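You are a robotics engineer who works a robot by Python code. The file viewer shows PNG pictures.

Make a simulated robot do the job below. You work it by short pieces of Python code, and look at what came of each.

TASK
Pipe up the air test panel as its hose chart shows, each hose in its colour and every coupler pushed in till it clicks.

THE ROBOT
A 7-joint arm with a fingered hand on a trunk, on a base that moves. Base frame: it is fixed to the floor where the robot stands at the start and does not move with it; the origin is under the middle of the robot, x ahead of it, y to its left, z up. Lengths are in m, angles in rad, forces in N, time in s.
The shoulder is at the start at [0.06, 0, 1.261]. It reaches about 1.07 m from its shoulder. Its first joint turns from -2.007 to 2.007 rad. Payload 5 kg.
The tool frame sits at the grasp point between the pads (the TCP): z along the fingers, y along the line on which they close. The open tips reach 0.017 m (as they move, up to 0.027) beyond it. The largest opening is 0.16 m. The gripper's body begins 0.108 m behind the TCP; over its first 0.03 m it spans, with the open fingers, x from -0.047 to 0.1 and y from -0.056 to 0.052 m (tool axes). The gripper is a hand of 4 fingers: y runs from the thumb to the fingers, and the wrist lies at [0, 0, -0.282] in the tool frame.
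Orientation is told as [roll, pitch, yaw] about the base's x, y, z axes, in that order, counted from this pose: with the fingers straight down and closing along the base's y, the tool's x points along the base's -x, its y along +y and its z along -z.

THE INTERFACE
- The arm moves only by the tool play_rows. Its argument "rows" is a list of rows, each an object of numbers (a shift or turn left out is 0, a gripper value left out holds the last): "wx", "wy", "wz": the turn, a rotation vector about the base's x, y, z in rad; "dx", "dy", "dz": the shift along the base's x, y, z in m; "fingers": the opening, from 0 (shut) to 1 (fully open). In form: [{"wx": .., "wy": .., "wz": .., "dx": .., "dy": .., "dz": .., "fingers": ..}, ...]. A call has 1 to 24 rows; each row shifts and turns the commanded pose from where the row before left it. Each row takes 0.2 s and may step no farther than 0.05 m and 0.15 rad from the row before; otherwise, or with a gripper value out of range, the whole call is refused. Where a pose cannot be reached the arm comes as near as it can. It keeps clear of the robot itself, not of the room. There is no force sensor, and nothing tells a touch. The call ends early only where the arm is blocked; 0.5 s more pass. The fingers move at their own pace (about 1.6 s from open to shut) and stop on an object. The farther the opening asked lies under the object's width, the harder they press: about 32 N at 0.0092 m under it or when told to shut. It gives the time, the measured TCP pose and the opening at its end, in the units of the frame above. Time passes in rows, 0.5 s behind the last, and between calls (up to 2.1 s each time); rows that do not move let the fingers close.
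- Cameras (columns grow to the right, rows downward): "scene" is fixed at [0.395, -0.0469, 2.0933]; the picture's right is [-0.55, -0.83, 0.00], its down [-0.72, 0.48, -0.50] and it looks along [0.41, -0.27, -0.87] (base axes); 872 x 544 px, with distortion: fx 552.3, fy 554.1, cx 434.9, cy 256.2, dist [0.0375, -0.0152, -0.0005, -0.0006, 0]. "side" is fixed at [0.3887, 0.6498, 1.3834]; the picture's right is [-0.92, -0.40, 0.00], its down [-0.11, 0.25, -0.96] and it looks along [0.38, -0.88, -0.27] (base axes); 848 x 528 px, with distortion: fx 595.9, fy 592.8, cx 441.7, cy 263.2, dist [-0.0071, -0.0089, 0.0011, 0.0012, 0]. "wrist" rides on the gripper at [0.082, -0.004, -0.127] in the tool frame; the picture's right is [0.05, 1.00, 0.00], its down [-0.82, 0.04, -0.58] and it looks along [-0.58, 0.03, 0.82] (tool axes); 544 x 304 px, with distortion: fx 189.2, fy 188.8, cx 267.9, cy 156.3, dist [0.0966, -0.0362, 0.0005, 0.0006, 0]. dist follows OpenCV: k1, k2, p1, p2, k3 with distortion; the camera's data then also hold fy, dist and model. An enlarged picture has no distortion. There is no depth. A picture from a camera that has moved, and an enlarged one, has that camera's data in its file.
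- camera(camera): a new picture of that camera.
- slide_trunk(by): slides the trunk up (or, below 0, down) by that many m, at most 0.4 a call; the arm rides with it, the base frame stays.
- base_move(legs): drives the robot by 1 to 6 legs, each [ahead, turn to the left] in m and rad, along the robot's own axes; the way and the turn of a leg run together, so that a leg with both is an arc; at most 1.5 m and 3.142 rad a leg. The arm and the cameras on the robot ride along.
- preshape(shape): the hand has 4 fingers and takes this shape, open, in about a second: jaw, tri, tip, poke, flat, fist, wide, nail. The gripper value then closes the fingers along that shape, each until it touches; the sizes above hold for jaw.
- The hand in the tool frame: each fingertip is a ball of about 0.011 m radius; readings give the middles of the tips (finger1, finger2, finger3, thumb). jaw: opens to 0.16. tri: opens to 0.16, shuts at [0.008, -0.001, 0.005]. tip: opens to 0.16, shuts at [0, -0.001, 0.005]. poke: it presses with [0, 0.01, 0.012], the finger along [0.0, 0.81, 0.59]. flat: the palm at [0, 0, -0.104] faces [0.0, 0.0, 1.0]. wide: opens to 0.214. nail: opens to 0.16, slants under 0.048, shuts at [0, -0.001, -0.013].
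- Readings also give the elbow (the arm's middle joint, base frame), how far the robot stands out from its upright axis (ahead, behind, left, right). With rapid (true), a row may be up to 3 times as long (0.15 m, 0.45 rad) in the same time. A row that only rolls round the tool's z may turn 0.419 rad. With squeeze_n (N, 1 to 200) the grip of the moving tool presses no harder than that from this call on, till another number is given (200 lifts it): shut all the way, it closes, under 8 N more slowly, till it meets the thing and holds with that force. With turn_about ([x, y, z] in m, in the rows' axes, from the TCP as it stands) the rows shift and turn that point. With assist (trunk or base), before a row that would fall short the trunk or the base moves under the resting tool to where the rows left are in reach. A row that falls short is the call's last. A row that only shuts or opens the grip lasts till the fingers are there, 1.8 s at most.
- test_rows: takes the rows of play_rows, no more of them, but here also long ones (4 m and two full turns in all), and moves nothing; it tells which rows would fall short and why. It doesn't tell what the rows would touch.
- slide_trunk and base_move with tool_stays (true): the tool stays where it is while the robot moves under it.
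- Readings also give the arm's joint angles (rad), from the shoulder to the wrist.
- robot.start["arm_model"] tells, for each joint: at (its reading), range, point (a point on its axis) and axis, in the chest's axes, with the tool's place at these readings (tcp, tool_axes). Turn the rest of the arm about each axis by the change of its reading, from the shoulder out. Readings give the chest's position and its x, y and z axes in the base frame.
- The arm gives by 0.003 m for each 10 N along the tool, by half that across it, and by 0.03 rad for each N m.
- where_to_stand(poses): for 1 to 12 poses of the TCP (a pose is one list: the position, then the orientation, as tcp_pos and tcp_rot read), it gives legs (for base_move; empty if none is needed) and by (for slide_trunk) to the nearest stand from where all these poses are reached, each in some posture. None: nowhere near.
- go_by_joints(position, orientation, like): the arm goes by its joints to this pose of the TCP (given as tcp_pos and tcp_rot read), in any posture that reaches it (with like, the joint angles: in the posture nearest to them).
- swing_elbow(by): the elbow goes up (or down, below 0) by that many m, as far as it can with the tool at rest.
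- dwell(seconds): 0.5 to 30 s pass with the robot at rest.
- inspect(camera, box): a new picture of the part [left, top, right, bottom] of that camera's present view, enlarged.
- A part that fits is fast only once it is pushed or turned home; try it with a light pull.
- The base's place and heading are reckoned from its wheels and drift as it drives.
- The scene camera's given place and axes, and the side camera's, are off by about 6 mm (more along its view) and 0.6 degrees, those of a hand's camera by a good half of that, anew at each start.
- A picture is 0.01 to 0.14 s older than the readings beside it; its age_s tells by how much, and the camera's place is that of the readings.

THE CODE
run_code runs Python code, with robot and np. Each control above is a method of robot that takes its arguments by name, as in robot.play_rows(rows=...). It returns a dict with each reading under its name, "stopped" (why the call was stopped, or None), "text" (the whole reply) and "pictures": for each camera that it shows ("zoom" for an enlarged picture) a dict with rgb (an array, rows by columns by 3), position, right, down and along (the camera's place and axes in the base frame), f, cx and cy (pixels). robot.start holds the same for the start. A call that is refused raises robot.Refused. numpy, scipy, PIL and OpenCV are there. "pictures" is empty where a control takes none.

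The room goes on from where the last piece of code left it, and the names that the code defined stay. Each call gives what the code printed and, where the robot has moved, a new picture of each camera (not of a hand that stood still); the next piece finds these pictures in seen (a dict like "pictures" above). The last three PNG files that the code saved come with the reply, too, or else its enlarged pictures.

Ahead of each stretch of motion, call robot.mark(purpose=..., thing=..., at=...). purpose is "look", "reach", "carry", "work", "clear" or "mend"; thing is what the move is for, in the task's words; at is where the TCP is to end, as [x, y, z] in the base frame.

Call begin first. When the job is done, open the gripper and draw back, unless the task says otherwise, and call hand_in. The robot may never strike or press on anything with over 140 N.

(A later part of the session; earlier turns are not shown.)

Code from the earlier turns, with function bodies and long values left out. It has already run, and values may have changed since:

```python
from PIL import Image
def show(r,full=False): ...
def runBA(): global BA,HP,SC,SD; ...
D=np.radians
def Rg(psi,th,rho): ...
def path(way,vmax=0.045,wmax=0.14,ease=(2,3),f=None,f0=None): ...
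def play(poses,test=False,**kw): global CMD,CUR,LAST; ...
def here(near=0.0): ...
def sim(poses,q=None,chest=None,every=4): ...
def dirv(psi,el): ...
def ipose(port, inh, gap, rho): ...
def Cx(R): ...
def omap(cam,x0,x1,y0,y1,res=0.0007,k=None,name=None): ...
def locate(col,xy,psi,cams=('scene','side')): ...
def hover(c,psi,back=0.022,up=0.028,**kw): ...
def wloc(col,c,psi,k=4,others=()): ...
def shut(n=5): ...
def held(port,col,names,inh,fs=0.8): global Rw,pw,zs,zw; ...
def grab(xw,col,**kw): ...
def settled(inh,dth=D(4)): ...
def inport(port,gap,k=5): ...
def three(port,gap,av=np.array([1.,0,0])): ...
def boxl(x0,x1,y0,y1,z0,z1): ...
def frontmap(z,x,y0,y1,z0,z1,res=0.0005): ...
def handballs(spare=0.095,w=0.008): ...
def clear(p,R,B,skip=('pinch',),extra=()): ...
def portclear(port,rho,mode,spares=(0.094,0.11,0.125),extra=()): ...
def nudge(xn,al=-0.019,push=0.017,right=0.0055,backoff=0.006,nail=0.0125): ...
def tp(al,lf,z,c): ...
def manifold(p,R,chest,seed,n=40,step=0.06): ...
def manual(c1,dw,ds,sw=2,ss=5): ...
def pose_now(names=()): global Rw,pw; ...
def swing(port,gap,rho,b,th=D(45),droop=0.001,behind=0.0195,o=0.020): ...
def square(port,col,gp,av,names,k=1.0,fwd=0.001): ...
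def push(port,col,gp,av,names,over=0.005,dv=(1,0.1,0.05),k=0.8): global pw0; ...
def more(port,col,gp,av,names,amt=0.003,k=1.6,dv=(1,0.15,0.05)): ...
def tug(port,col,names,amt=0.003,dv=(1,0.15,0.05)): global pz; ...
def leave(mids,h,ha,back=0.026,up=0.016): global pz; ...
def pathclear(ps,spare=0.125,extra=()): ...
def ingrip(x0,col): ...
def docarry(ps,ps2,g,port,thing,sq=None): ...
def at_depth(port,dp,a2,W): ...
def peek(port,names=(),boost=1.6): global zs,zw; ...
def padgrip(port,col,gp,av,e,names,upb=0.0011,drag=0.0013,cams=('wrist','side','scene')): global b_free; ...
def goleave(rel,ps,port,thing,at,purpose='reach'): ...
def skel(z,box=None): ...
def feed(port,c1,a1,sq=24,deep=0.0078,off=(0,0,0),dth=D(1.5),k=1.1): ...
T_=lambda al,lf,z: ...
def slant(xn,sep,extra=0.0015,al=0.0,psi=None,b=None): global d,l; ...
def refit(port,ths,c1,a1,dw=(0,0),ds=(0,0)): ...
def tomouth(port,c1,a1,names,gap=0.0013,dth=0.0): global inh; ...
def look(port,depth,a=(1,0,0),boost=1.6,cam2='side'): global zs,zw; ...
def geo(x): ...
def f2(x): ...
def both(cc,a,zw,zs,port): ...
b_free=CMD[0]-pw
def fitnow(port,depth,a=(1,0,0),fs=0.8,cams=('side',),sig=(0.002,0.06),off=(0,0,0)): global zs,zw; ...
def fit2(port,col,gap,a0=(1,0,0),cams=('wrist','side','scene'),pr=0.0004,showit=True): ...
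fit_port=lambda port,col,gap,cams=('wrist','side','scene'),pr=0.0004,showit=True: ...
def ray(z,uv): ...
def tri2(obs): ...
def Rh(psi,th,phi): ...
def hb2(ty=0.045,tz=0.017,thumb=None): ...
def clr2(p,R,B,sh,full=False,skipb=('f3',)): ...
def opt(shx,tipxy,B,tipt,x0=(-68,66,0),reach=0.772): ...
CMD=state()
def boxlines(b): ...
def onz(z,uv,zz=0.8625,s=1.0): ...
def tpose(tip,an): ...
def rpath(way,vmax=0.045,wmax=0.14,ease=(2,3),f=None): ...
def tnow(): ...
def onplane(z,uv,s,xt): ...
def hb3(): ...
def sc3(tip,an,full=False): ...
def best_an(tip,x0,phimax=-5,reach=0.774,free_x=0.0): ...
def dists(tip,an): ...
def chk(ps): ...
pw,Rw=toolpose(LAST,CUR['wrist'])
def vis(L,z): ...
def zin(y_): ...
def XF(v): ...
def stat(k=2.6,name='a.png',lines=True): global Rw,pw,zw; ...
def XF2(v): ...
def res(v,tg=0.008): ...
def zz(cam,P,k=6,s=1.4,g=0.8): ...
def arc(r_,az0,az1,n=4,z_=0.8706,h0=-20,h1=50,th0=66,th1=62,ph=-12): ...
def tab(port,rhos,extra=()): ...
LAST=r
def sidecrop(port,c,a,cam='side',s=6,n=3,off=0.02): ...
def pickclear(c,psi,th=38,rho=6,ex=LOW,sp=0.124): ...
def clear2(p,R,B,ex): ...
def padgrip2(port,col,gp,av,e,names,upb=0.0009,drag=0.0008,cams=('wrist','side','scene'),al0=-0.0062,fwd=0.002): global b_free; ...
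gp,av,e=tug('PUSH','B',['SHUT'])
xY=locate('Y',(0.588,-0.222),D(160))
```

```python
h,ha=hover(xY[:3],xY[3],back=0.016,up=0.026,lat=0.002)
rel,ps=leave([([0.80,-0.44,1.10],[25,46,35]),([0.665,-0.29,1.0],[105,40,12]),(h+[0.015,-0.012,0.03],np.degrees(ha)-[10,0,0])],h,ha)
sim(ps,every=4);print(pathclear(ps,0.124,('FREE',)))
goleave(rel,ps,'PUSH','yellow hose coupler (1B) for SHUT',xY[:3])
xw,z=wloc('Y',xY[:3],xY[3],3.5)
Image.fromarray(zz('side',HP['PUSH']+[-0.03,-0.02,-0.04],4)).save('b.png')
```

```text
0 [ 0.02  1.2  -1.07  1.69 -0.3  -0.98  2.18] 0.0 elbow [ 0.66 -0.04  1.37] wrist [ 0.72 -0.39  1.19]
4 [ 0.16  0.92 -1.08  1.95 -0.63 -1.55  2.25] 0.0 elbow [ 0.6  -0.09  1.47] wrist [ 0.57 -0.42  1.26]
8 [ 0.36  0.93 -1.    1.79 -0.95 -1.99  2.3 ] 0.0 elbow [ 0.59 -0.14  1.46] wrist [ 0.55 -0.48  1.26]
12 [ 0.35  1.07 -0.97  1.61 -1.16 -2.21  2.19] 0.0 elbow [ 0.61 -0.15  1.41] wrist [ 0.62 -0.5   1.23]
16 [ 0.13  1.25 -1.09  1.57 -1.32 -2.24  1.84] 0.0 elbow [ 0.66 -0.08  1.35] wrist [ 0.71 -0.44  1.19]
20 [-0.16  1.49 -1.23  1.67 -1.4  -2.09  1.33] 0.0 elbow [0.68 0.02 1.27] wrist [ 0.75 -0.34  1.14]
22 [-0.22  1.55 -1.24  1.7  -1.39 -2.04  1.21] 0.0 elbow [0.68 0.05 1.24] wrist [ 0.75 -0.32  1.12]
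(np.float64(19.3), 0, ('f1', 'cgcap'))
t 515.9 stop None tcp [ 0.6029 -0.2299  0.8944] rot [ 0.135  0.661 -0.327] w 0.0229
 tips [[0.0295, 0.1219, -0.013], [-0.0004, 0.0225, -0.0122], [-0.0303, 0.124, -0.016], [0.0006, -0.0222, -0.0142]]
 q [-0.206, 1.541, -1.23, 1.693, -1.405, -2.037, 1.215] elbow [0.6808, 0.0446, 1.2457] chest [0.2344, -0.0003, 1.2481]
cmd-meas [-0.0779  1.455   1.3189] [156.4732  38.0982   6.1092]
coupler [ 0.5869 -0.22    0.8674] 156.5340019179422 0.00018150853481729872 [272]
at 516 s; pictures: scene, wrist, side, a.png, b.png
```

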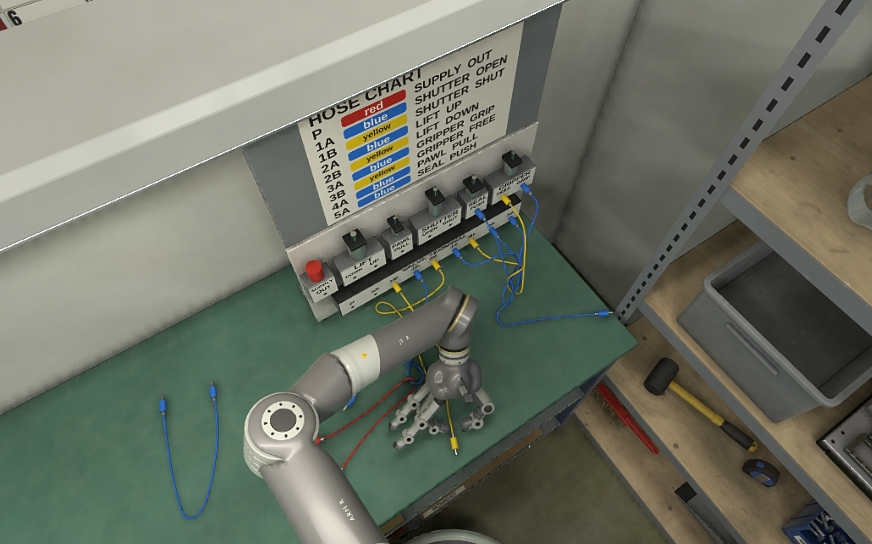

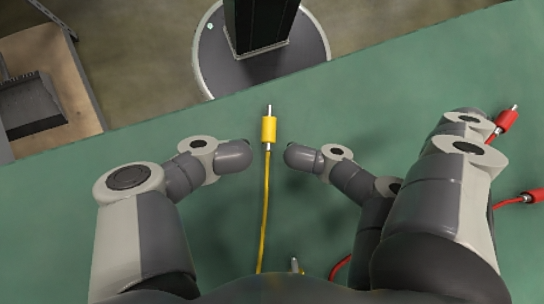

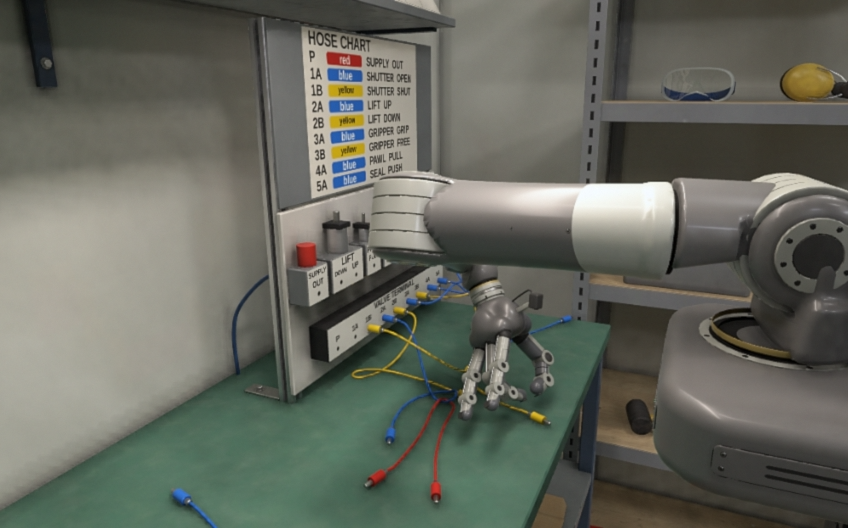

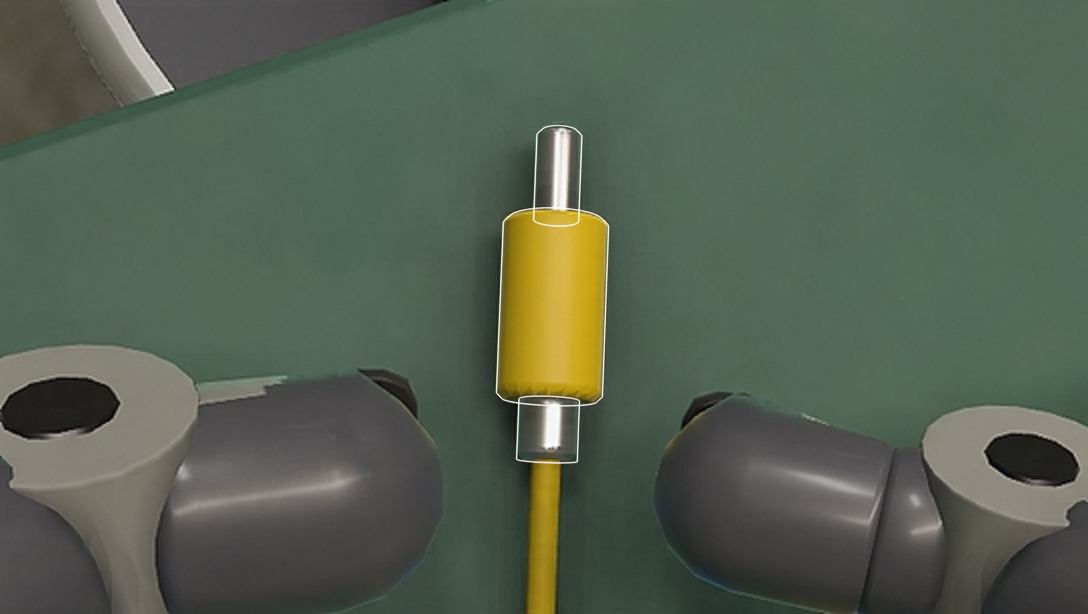

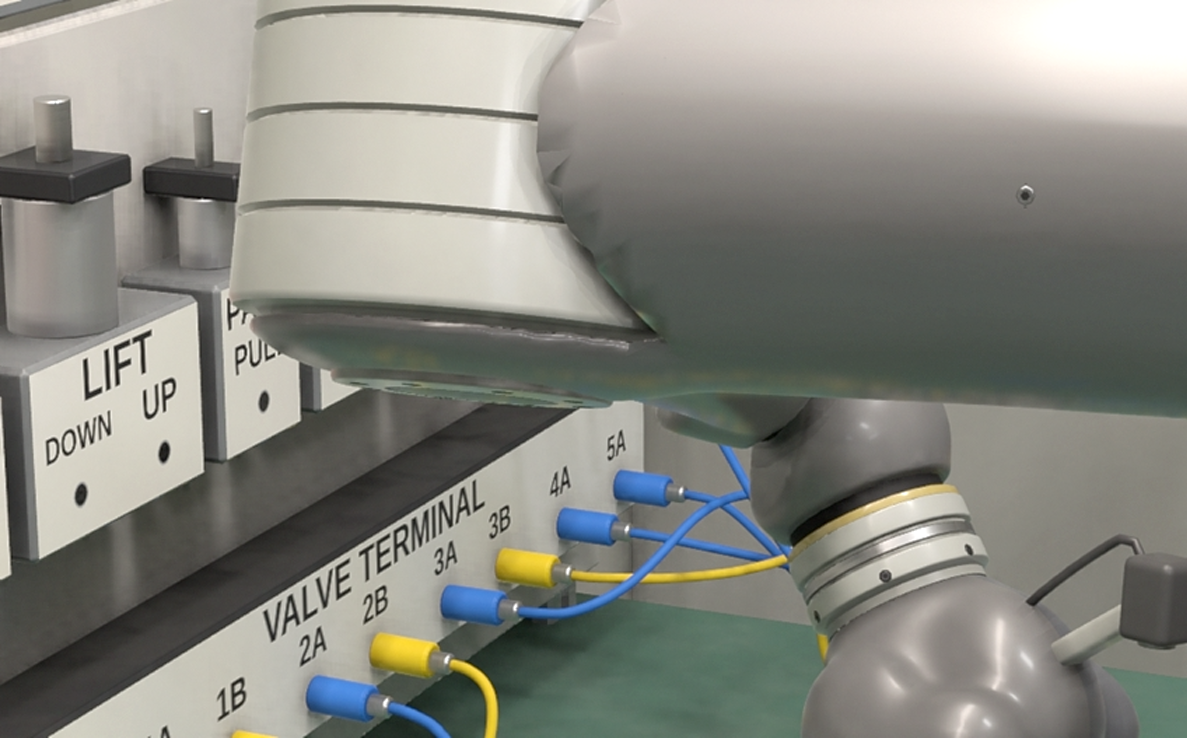

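```python
xw,inh,perp,ax=grab(xw,'Y',lat=0.0015,back0=0.008,back=-0.0005,h=0.0054)
if -0.0016<perp<0.0001 and abs(ax)<0.002 and abs(inh[0][1])<0.0032:
    shut(6);inh=ingrip(xw,'Y');print(inh,LAST['fingertips'])
```

```text
q end [-0.2401  1.5862 -1.207   1.7439 -1.3773 -1.9862  1.1628] 1.9633462297304035e-05
t 517.4 stop None tcp [ 0.5865 -0.2196  0.8658] rot [ 0.135  0.662 -0.33 ] w 0.0229
 tips [[0.0295, 0.1219, -0.013], [-0.0004, 0.0225, -0.0122], [-0.0303, 0.124, -0.016], [0.0006, -0.0222, -0.0142]]
 q [-0.232, 1.597, -1.21, 1.735, -1.363, -1.998, 1.171] elbow [0.6771, 0.0534, 1.2229] chest [0.2328, 0.0001, 1.2482]
coupler [ 0.5868 -0.2197  0.8674] 156.41275504808033 0.00014276027983538451 [327]
in hand mm [ 0.3545  0.5054 -1.5241] [ 0.787  -0.0029  0.6169] tcp z 0.8659361119046654 cmd-meas [0.1097 0.9762 1.7828] [156.2477  38.1086   6.1303]
below TCP mm -1.4182280707043506 ahead mm -0.6626834596567328
width 0.0065 t 518.7
in hand [ 0.1096 -2.1257 -1.9474] [ 0.7869 -0.      0.6171]
(array([-0.0004, -0.0021, -0.0007]), array([0.828 , 0.012 , 0.5607])) [[0.0297, 0.1196, -0.0098], [-0.0007, 0.0122, -0.0117], [-0.0301, 0.1208, -0.0119], [0.0002, -0.0165, -0.0139]]
at 519 s; pictures: scene, wrist, side, a.png
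```

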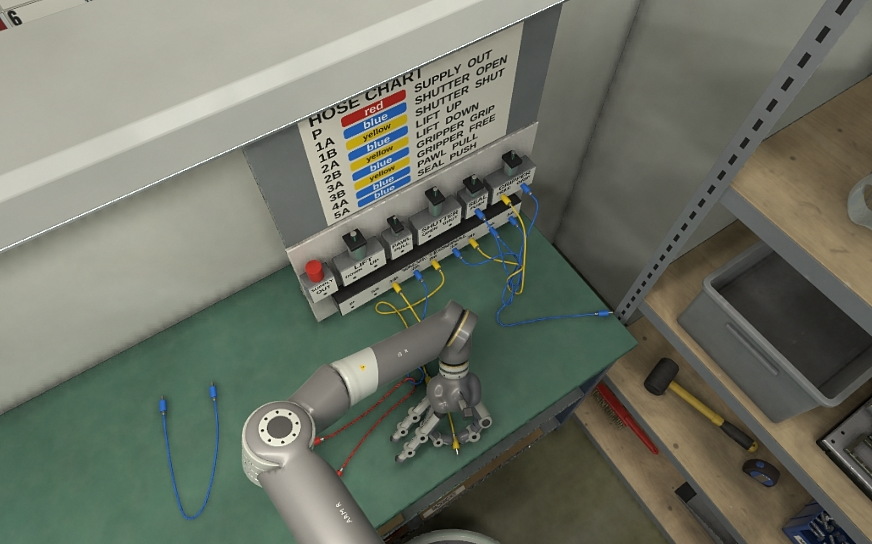

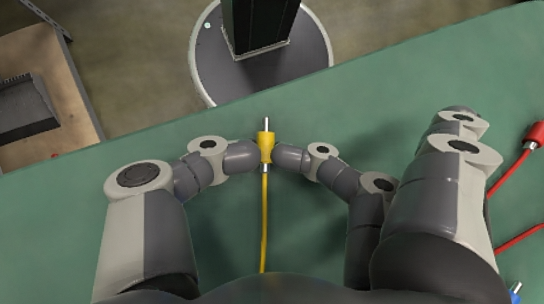

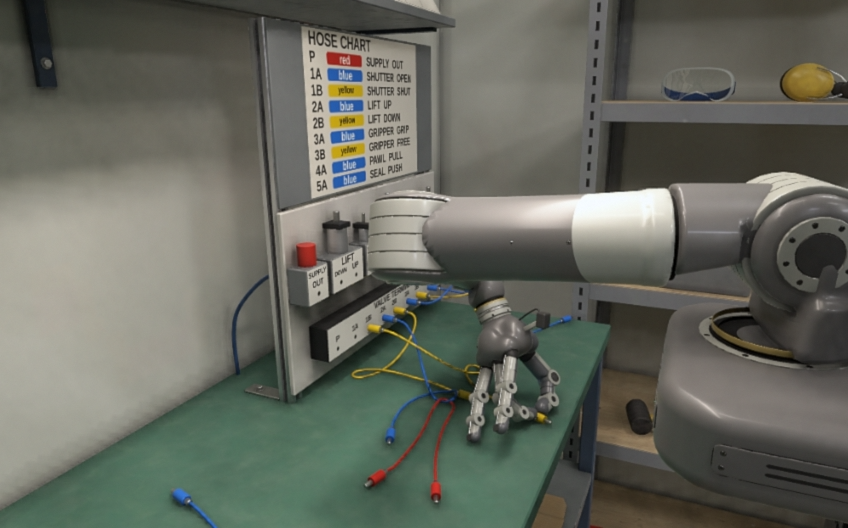

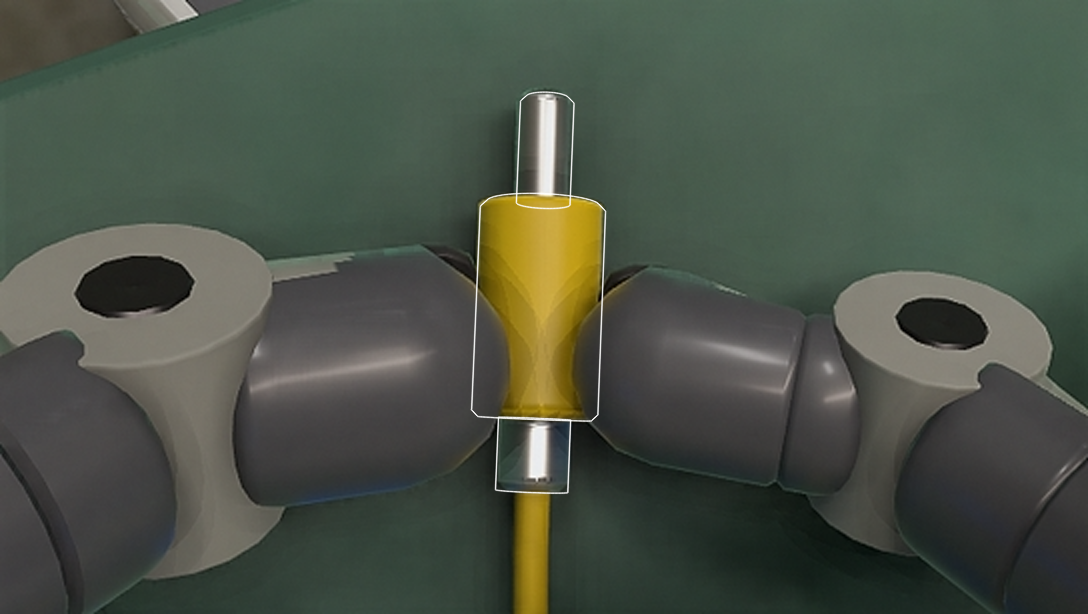

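```python
gM,aM=ipose('SHUT',inh,0.040,D(43));p0,a0=here(2.7);d=dirv(a0[0],0)
way=[(p0,a0),(p0+[0,0,0.025]-0.004*d,a0),(np.array([0.64,-0.27,0.95]),D(np.array([115,37,14.]))),(np.array([0.77,-0.38,1.04]),D(np.array([42,35,33.]))),(gM,aM)]
ps=path(way,ease=(3,3),wmax=0.147,vmax=0.045);sim(ps,every=6);print(pathclear(ps[5:],0.11,('PUSH',)))
robot.mark(purpose='carry',thing='yellow hose coupler to port SHUT',at=(HP['SHUT']+[-0.018,0,0]).tolist())
r=play(ps[:6]);assert not r['stopped'] and r['width']>0.002
r=play(ps[6:],squeeze_n=9);show(r)
c1,a1=held('SHUT','Y',['OPEN','SHUT','PULL'],inh);sidecrop('SHUT',c1,a1)
```

```text
0 [-0.24  1.58 -1.23  1.75 -1.37 -2.01  1.17] 0.0 elbow [0.68 0.06 1.23] wrist [ 0.74 -0.31  1.1 ]
6 [ 0.15  1.28 -1.08  1.66 -1.26 -2.17  1.72] 0.0 elbow [ 0.66 -0.09  1.34] wrist [ 0.67 -0.44  1.17]
12 [ 0.27  1.04 -1.03  1.86 -0.96 -1.95  2.04] 0.0 elbow [ 0.61 -0.12  1.43] wrist [ 0.56 -0.45  1.22]
18 [-0.12  1.01 -1.16  2.05 -0.59 -1.22  2.2 ] 0.0 elbow [0.63 0.   1.44] wrist [ 0.62 -0.34  1.24]
22 [-0.27  1.14 -1.2   1.88 -0.67 -0.69  2.43] 0.0 elbow [0.65 0.06 1.4 ] wrist [ 0.73 -0.29  1.24]
(np.float64(33.0), 17, ('f1', 'csecap'))
t 524.3 stop None tcp [ 0.8836 -0.4506  1.064 ] rot [ 0.84   0.416 -2.7  ] w 0.0042
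 tips [[0.0297, 0.0947, 0.0038], [-0.0001, 0.0118, -0.0104], [-0.0304, 0.0956, 0.0044], [0.0006, -0.0166, -0.0127]]
 q [-0.26, 1.124, -1.19, 1.887, -0.663, -0.686, 2.405] elbow [0.6457, 0.0564, 1.4028] chest [0.2336, 0.0004, 1.2467]
OPEN [6.2 4.5] | SHUT [5.1 1.7] | 
tip-hole mm [-39.8435   0.2625  -2.4836] axis [0.9967 0.0696 0.0409] in hand [-1.0136 -2.1562  1.2856] [ 0.8686 -0.0115  0.4954] cmd-meas [0.3884 0.054  1.9527] pnp 1.0
at 525 s; pictures: scene, wrist, side, a.png, b.png
```

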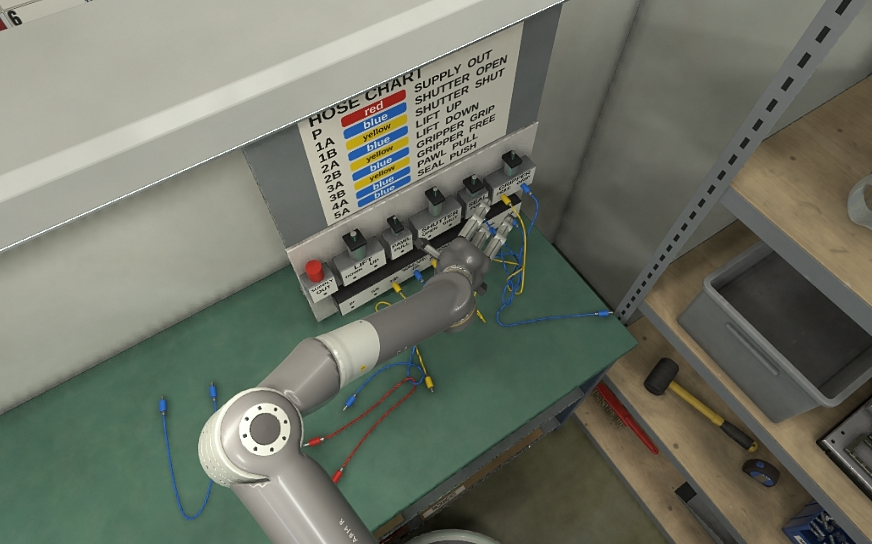

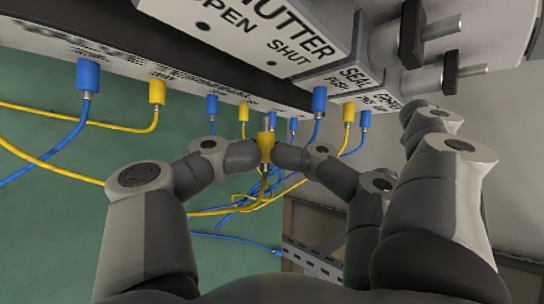

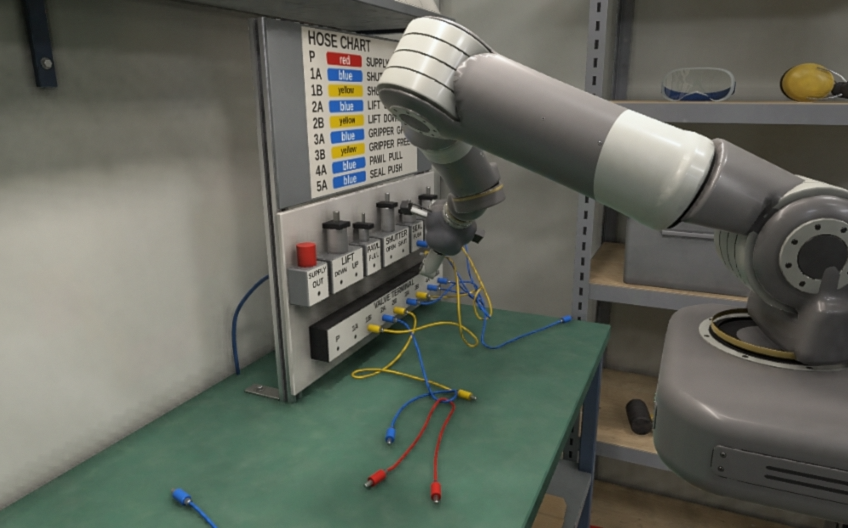

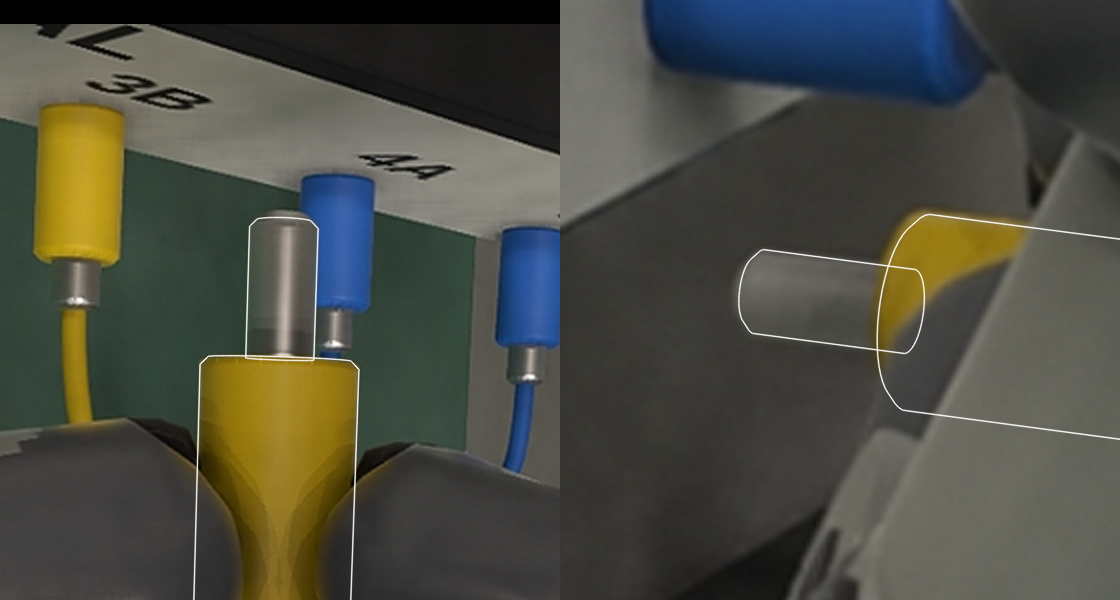

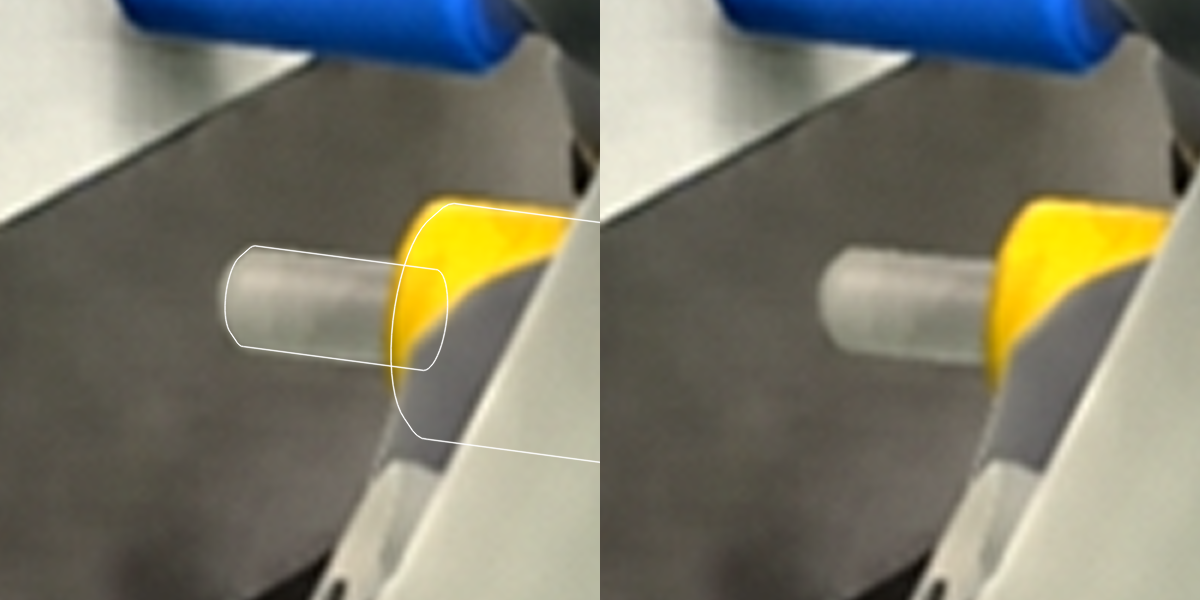

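```python
tipw=c1+a1*0.024;ah=np.array([np.cos(D(31)),-0.008,np.sin(D(31))]);inh=(Rw.T@(tipw-pw)-0.024*ah,ah);print(inh)
b=np.array([0.0002,0.0008,0.002])
g,a=ipose('SHUT',inh,0.0035,D(59));a[1]+=D(2.0);R_=Rg(*a);g=HP['SHUT']-[0.0035,0,0]-R_@(inh[0]+0.024*inh[1])+b
ps=path([here(),(g+[-0.012,0,0],a-D(np.array([0,0,1.5]))),(g,a)],vmax=0.014,wmax=0.11,ease=(2,3));sim(ps);print(np.degrees(a),pathclear(ps,0.095,('PUSH',)),pathclear(ps,0.11,('PUSH',)))
r=play(ps);show(r)
c1,a1=peek('SHUT',['OPEN','SHUT']);sidecrop('SHUT',c1,a1,'scene')
```

```text
(array([-0.0007, -0.0022,  0.0008]), array([ 0.8572, -0.008 ,  0.515 ]))
0 [-0.29  1.15 -1.21  1.89 -0.63 -0.67  2.38] 0.0 elbow [0.65 0.07 1.39] wrist [ 0.73 -0.29  1.23]
4 [-0.41  1.4  -1.31  1.84 -0.36 -0.54  2.26] 0.0 elbow [0.66 0.12 1.3 ] wrist [ 0.76 -0.25  1.19]
5 [-0.41  1.41 -1.3   1.83 -0.37 -0.53  2.26] 0.0 elbow [0.66 0.12 1.3 ] wrist [ 0.77 -0.24  1.19]
[-0.8899 33.7628 58.9969] (np.float64(11.5), 5, ('f1', 'csecap')) (np.float64(15.3), 5, ('cam', 'cpcap'))
t 526.5 stop None tcp [ 0.9195 -0.4482  1.0664] rot [ 1.108  0.293 -2.642] w 0.0045
 tips [[0.0302, 0.1027, 0.0014], [-0.0001, 0.0118, -0.0104], [-0.0298, 0.1026, 0.0003], [0.0006, -0.0166, -0.0127]]
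 q [-0.407, 1.412, -1.304, 1.836, -0.354, -0.527, 2.26] elbow [0.6592, 0.1209, 1.2983] chest [0.2337, 0.0006, 1.2466]
OPEN [ 1.5 -8.8] | SHUT [ 1.5 -4.5] | 
cmd-meas [2.0834 1.6907 2.0873]
tip-hole mm [-5.3737 -1.0139 -0.0263] axis [0.9995 0.0247 0.0205]
at 527 s; pictures: scene, wrist, side, a.png, b.png
```

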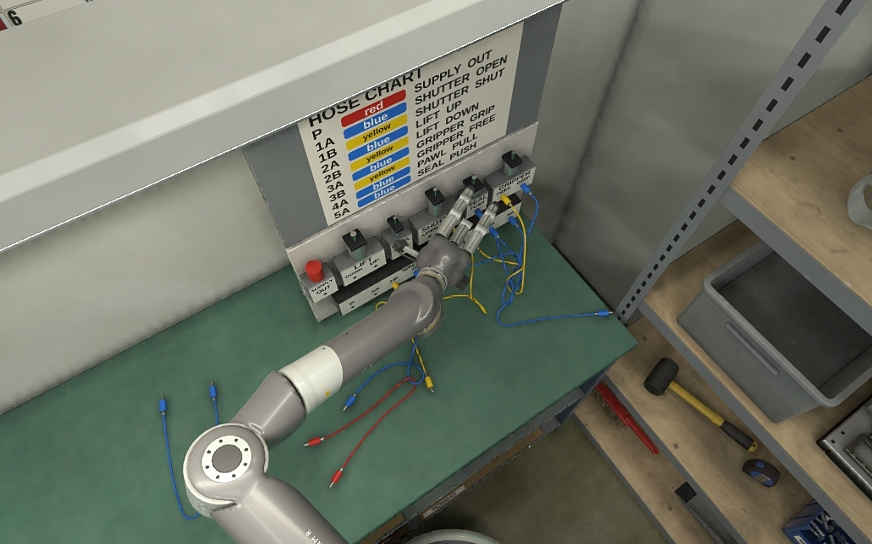

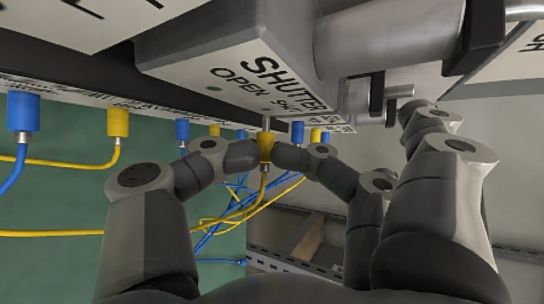

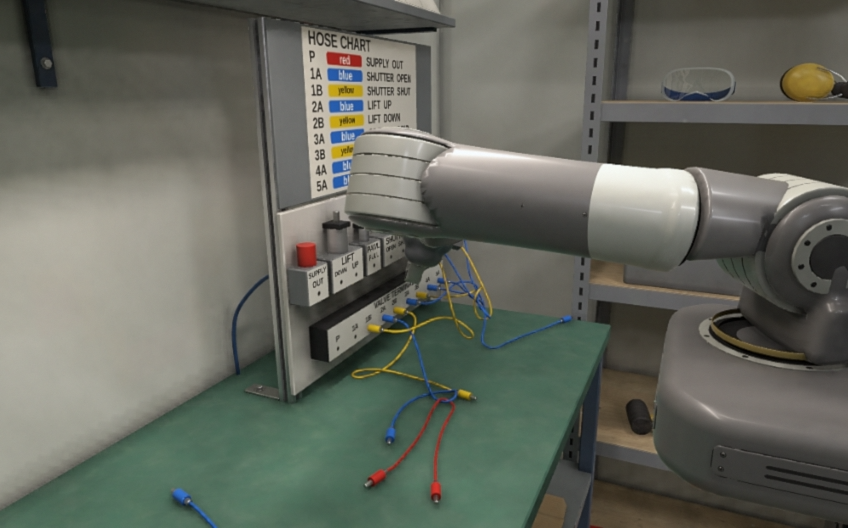

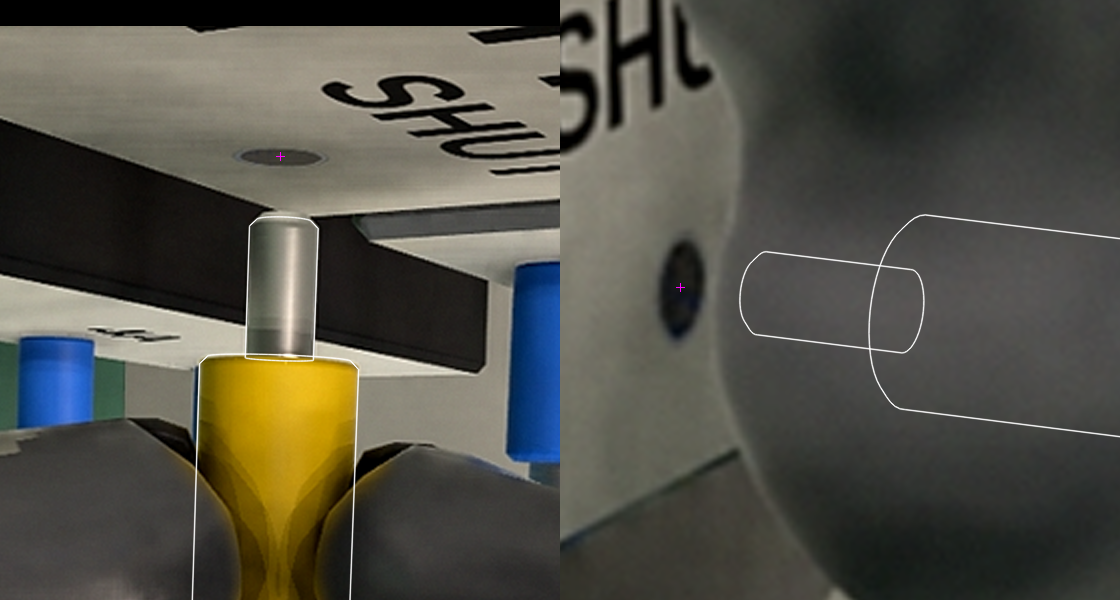

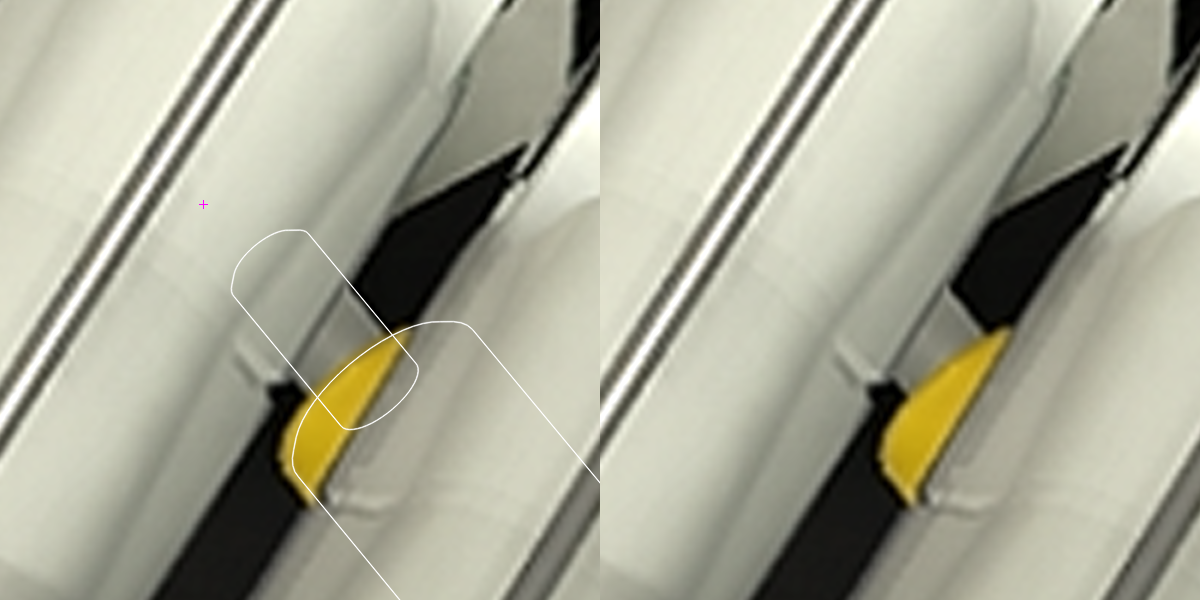

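```python
c2=c1+np.array([0.0001,0.0003,0.0002])
c1,a1=tomouth('SHUT',c2,a1,['OPEN'],gap=0.0008);sidecrop('SHUT',c1,a1,'scene')
```

```text
clear (np.float64(0.012705286947093759), 'cam', 'cpcap')
t 527.2 stop None tcp [ 0.9243 -0.4479  1.0679] rot [ 1.108  0.293 -2.642] w 0.0045
 tips [[0.0297, 0.104, -0.0008], [-0.0001, 0.0118, -0.0104], [-0.0304, 0.105, -0.0015], [0.0006, -0.0166, -0.0127]]
 q [-0.405, 1.405, -1.299, 1.82, -0.368, -0.51, 2.258] elbow [0.659, 0.1158, 1.3019] chest [0.2338, 0.0006, 1.2466]
[-0.8899 33.7628 58.9969]
OPEN [ 4.6 -2.3] | 
cmd-meas [1.0288 0.7658 1.0387]
tip-hole mm [0.2566 0.8816 1.0274] axis [0.9995 0.0247 0.0212]
at 528 s; pictures: scene, wrist, side, a.png, b.png
```

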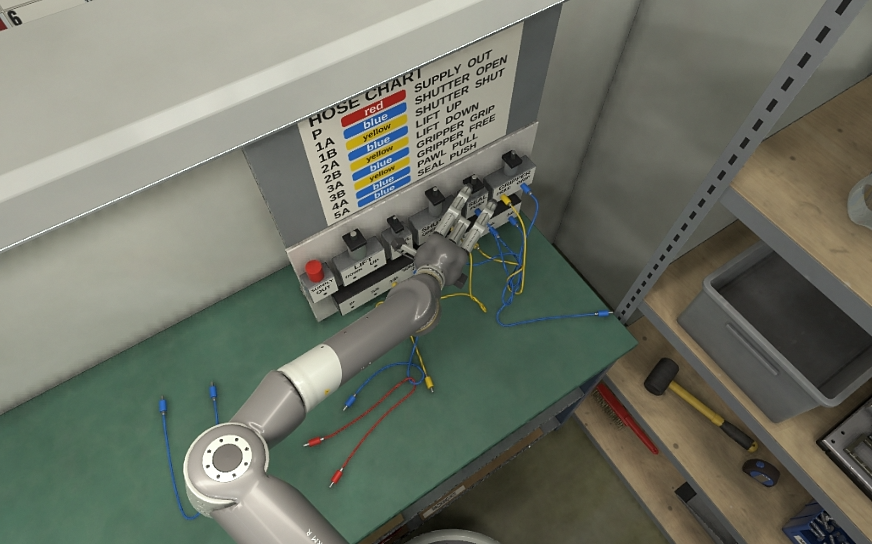

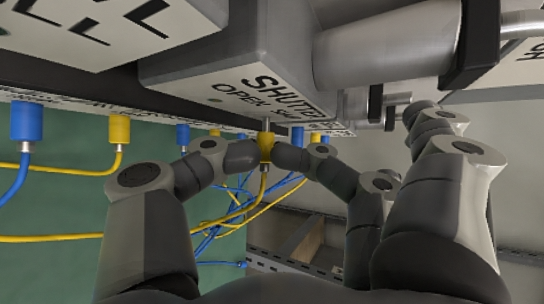

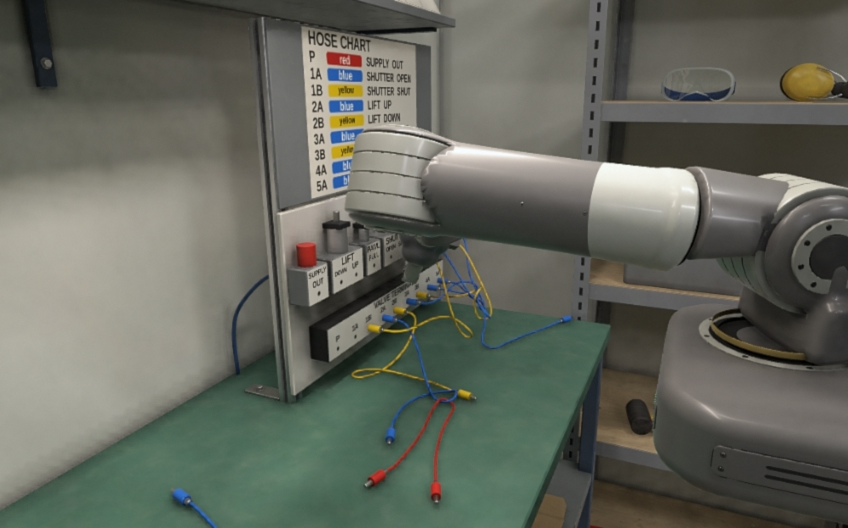

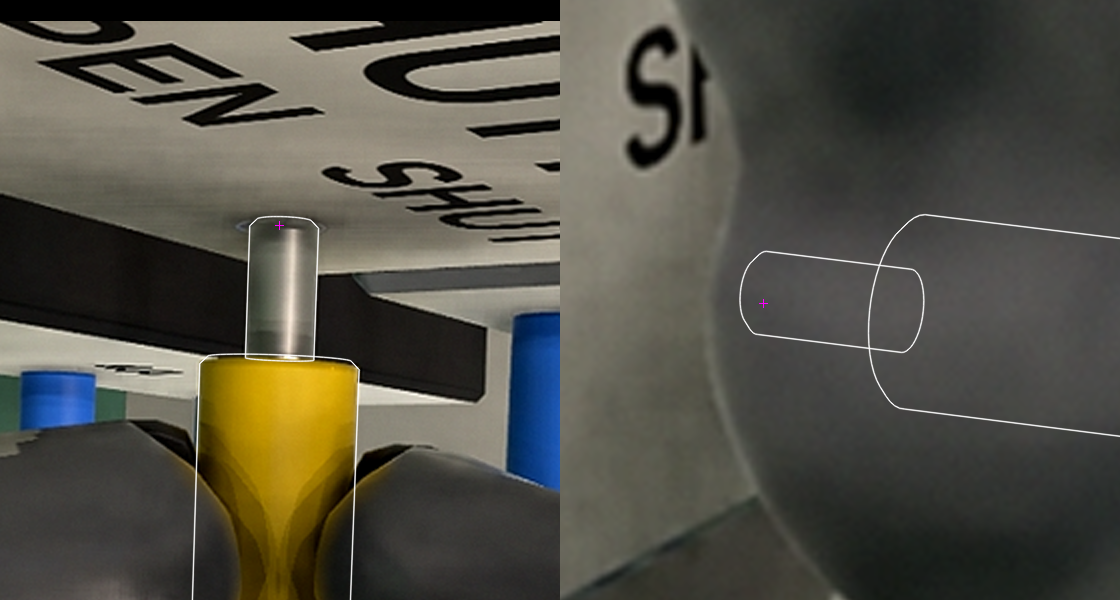

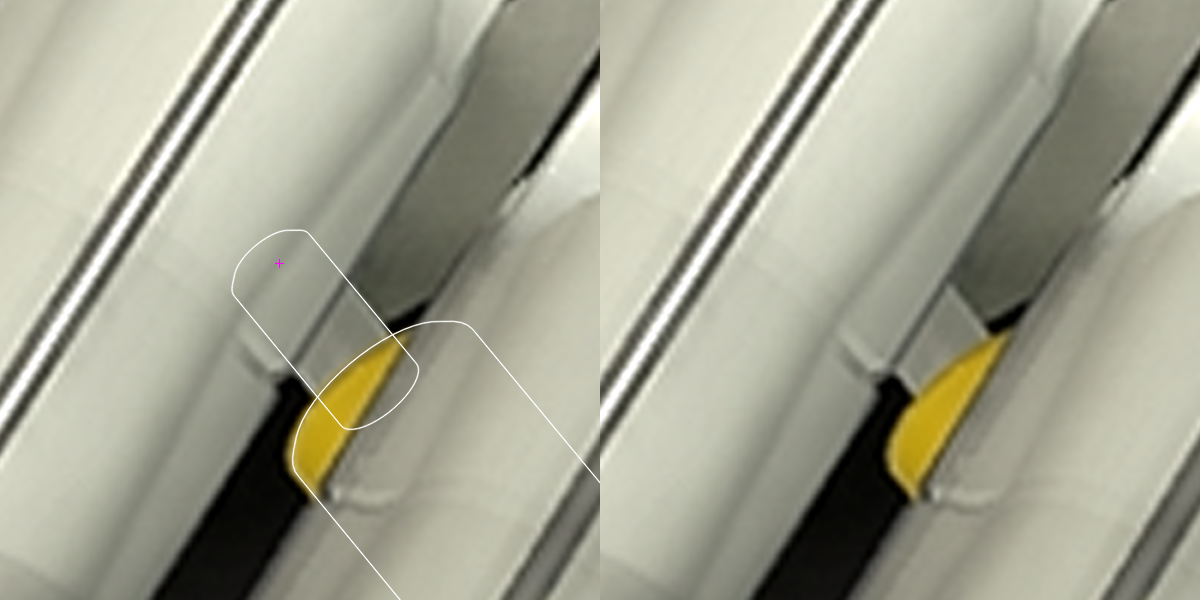

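```python
c2=c1+np.array([-0.0004,-0.0001,-0.0002]);tip=c2+a1*0.024;p0,a0=here();R0c=CMD[1]
p1=p0+(HP['SHUT']+[0.001,0,0]-tip);side=a1*0.023;side[0]=0;p2=p1+side+[0.0012,0,0]
r=play([(p1-[0.0008,0,0],R0c,None),(p2,R0c,None)])
r=play([(p2,R0c,None),(p2+[0.0026,0,0],R0c,None),(p2+[0.0048,0.0002,0.0002],R0c,None)],squeeze_n=22);show(r)
pose_now(['OPEN']);c=pw+Rw@inh[0];print((c+a1*0.024-HP['SHUT'])*1000)
look('SHUT',0.005,cam2='scene')
```

```text
t 530.3 stop None tcp [ 0.9311 -0.4487  1.0681] rot [ 1.108  0.293 -2.643] w 0.0044
 tips [[0.0301, 0.0959, 0.0043], [-0.0001, 0.0118, -0.0104], [-0.0298, 0.0962, 0.0026], [0.0006, -0.0166, -0.0127]]
 q [-0.4, 1.401, -1.292, 1.801, -0.379, -0.487, 2.257] elbow [0.6589, 0.1151, 1.3011] chest [0.2334, 0.0006, 1.2466]
OPEN [ 8.7 -7. ] | 
cmd-meas [2.3225 0.4355 1.2632]
[6.106  1.2002 0.6629]
in hand [-1.7225 -2.0289  0.4673]
at 530 s; pictures: scene, wrist, side, a.png
```

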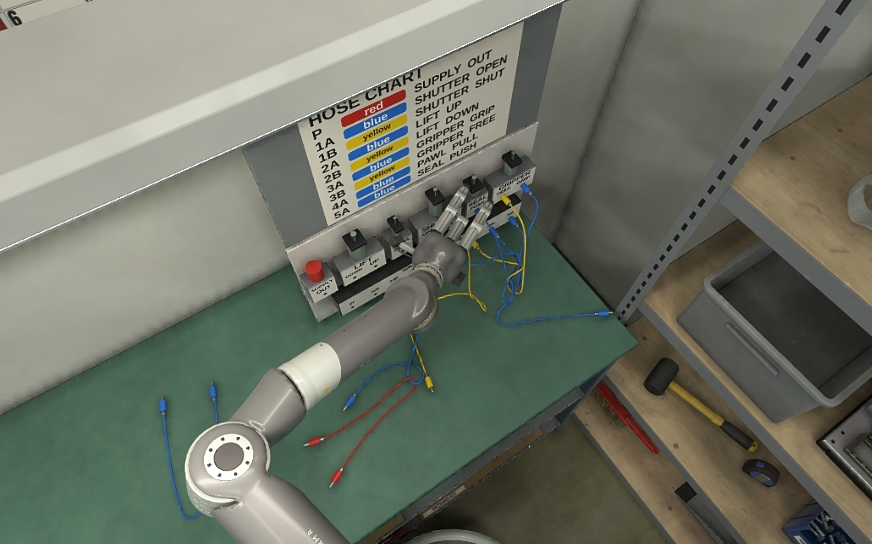

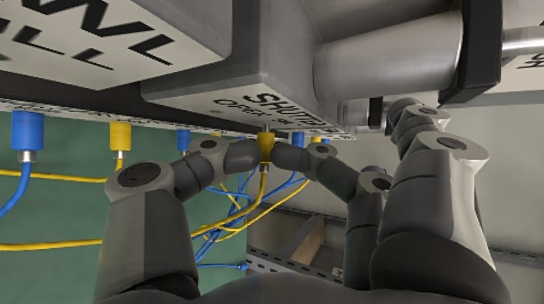

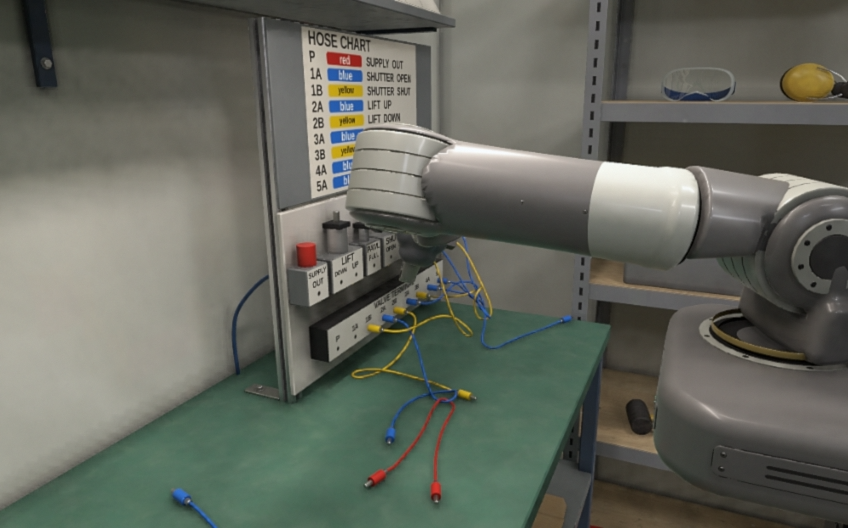

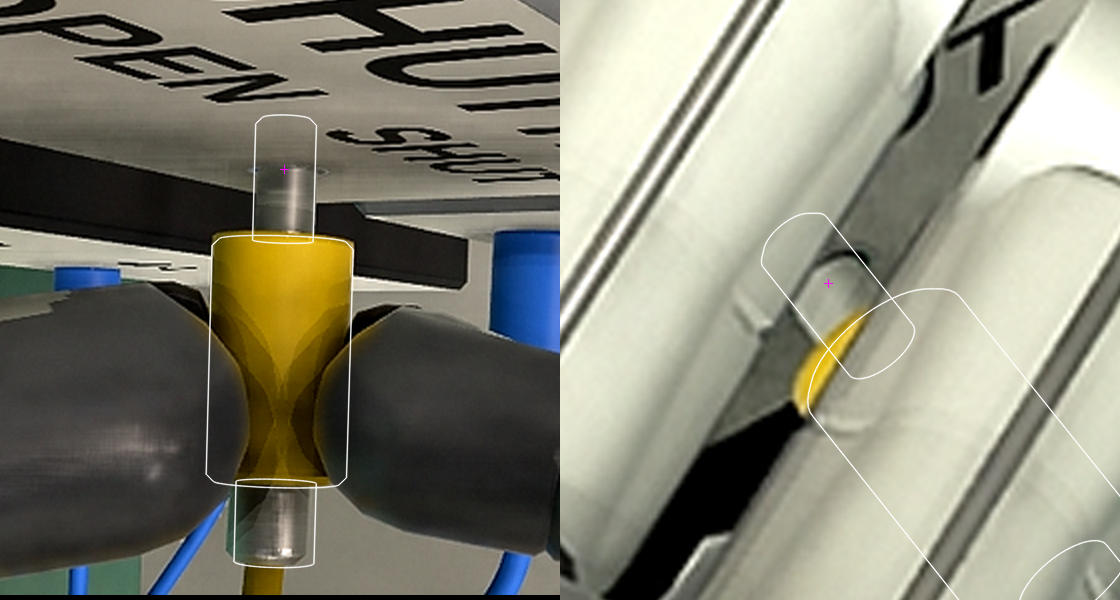

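```python
b=np.array([0.0008,0.0012,0.0012])
ps=swing('SHUT',0.0062,D(61),b,th=D(48),droop=0.002,behind=0.0185)
print(len(ps),pathclear([(p-b,R,f) for p,R,f in ps],0.118,('PUSH',)))
r=play(ps);show(r)
pose_now(['OPEN']);gp,av,e=fit_port('SHUT','Y',0.0062,('wrist','side','scene'))
```

```text
5 (np.float64(5.3), 0, ('cam', 'cpcap'))
t 532.6 stop None tcp [ 0.9333 -0.4567  1.0593] rot [ 1.219  0.374 -2.375] w 0.0192
 tips [[0.0301, 0.1249, -0.015], [0.0001, 0.0195, -0.0111], [-0.0303, 0.1253, -0.0149], [0.0001, -0.0228, -0.0134]]
 q [-0.33, 1.564, -1.337, 1.861, 0.082, -0.974, 2.213] elbow [0.6726, 0.0938, 1.2421] chest [0.2322, 0.0002, 1.2468]
OPEN [9.5 1.5] | 
cmd-meas [1.0392 1.445  0.6777]
gap 5.0 yaw 6.0 pitch 6.4 | pinch-axis up 2.2 y -0.4 along -6.9| pinch-hole [-23.8322  -0.6986  -2.3117] nuis [ 0.2768 -0.0478  0.      0.      0.      0.    ] [382, 0, 1]
at 533 s; pictures: scene, wrist, side, a.png
```

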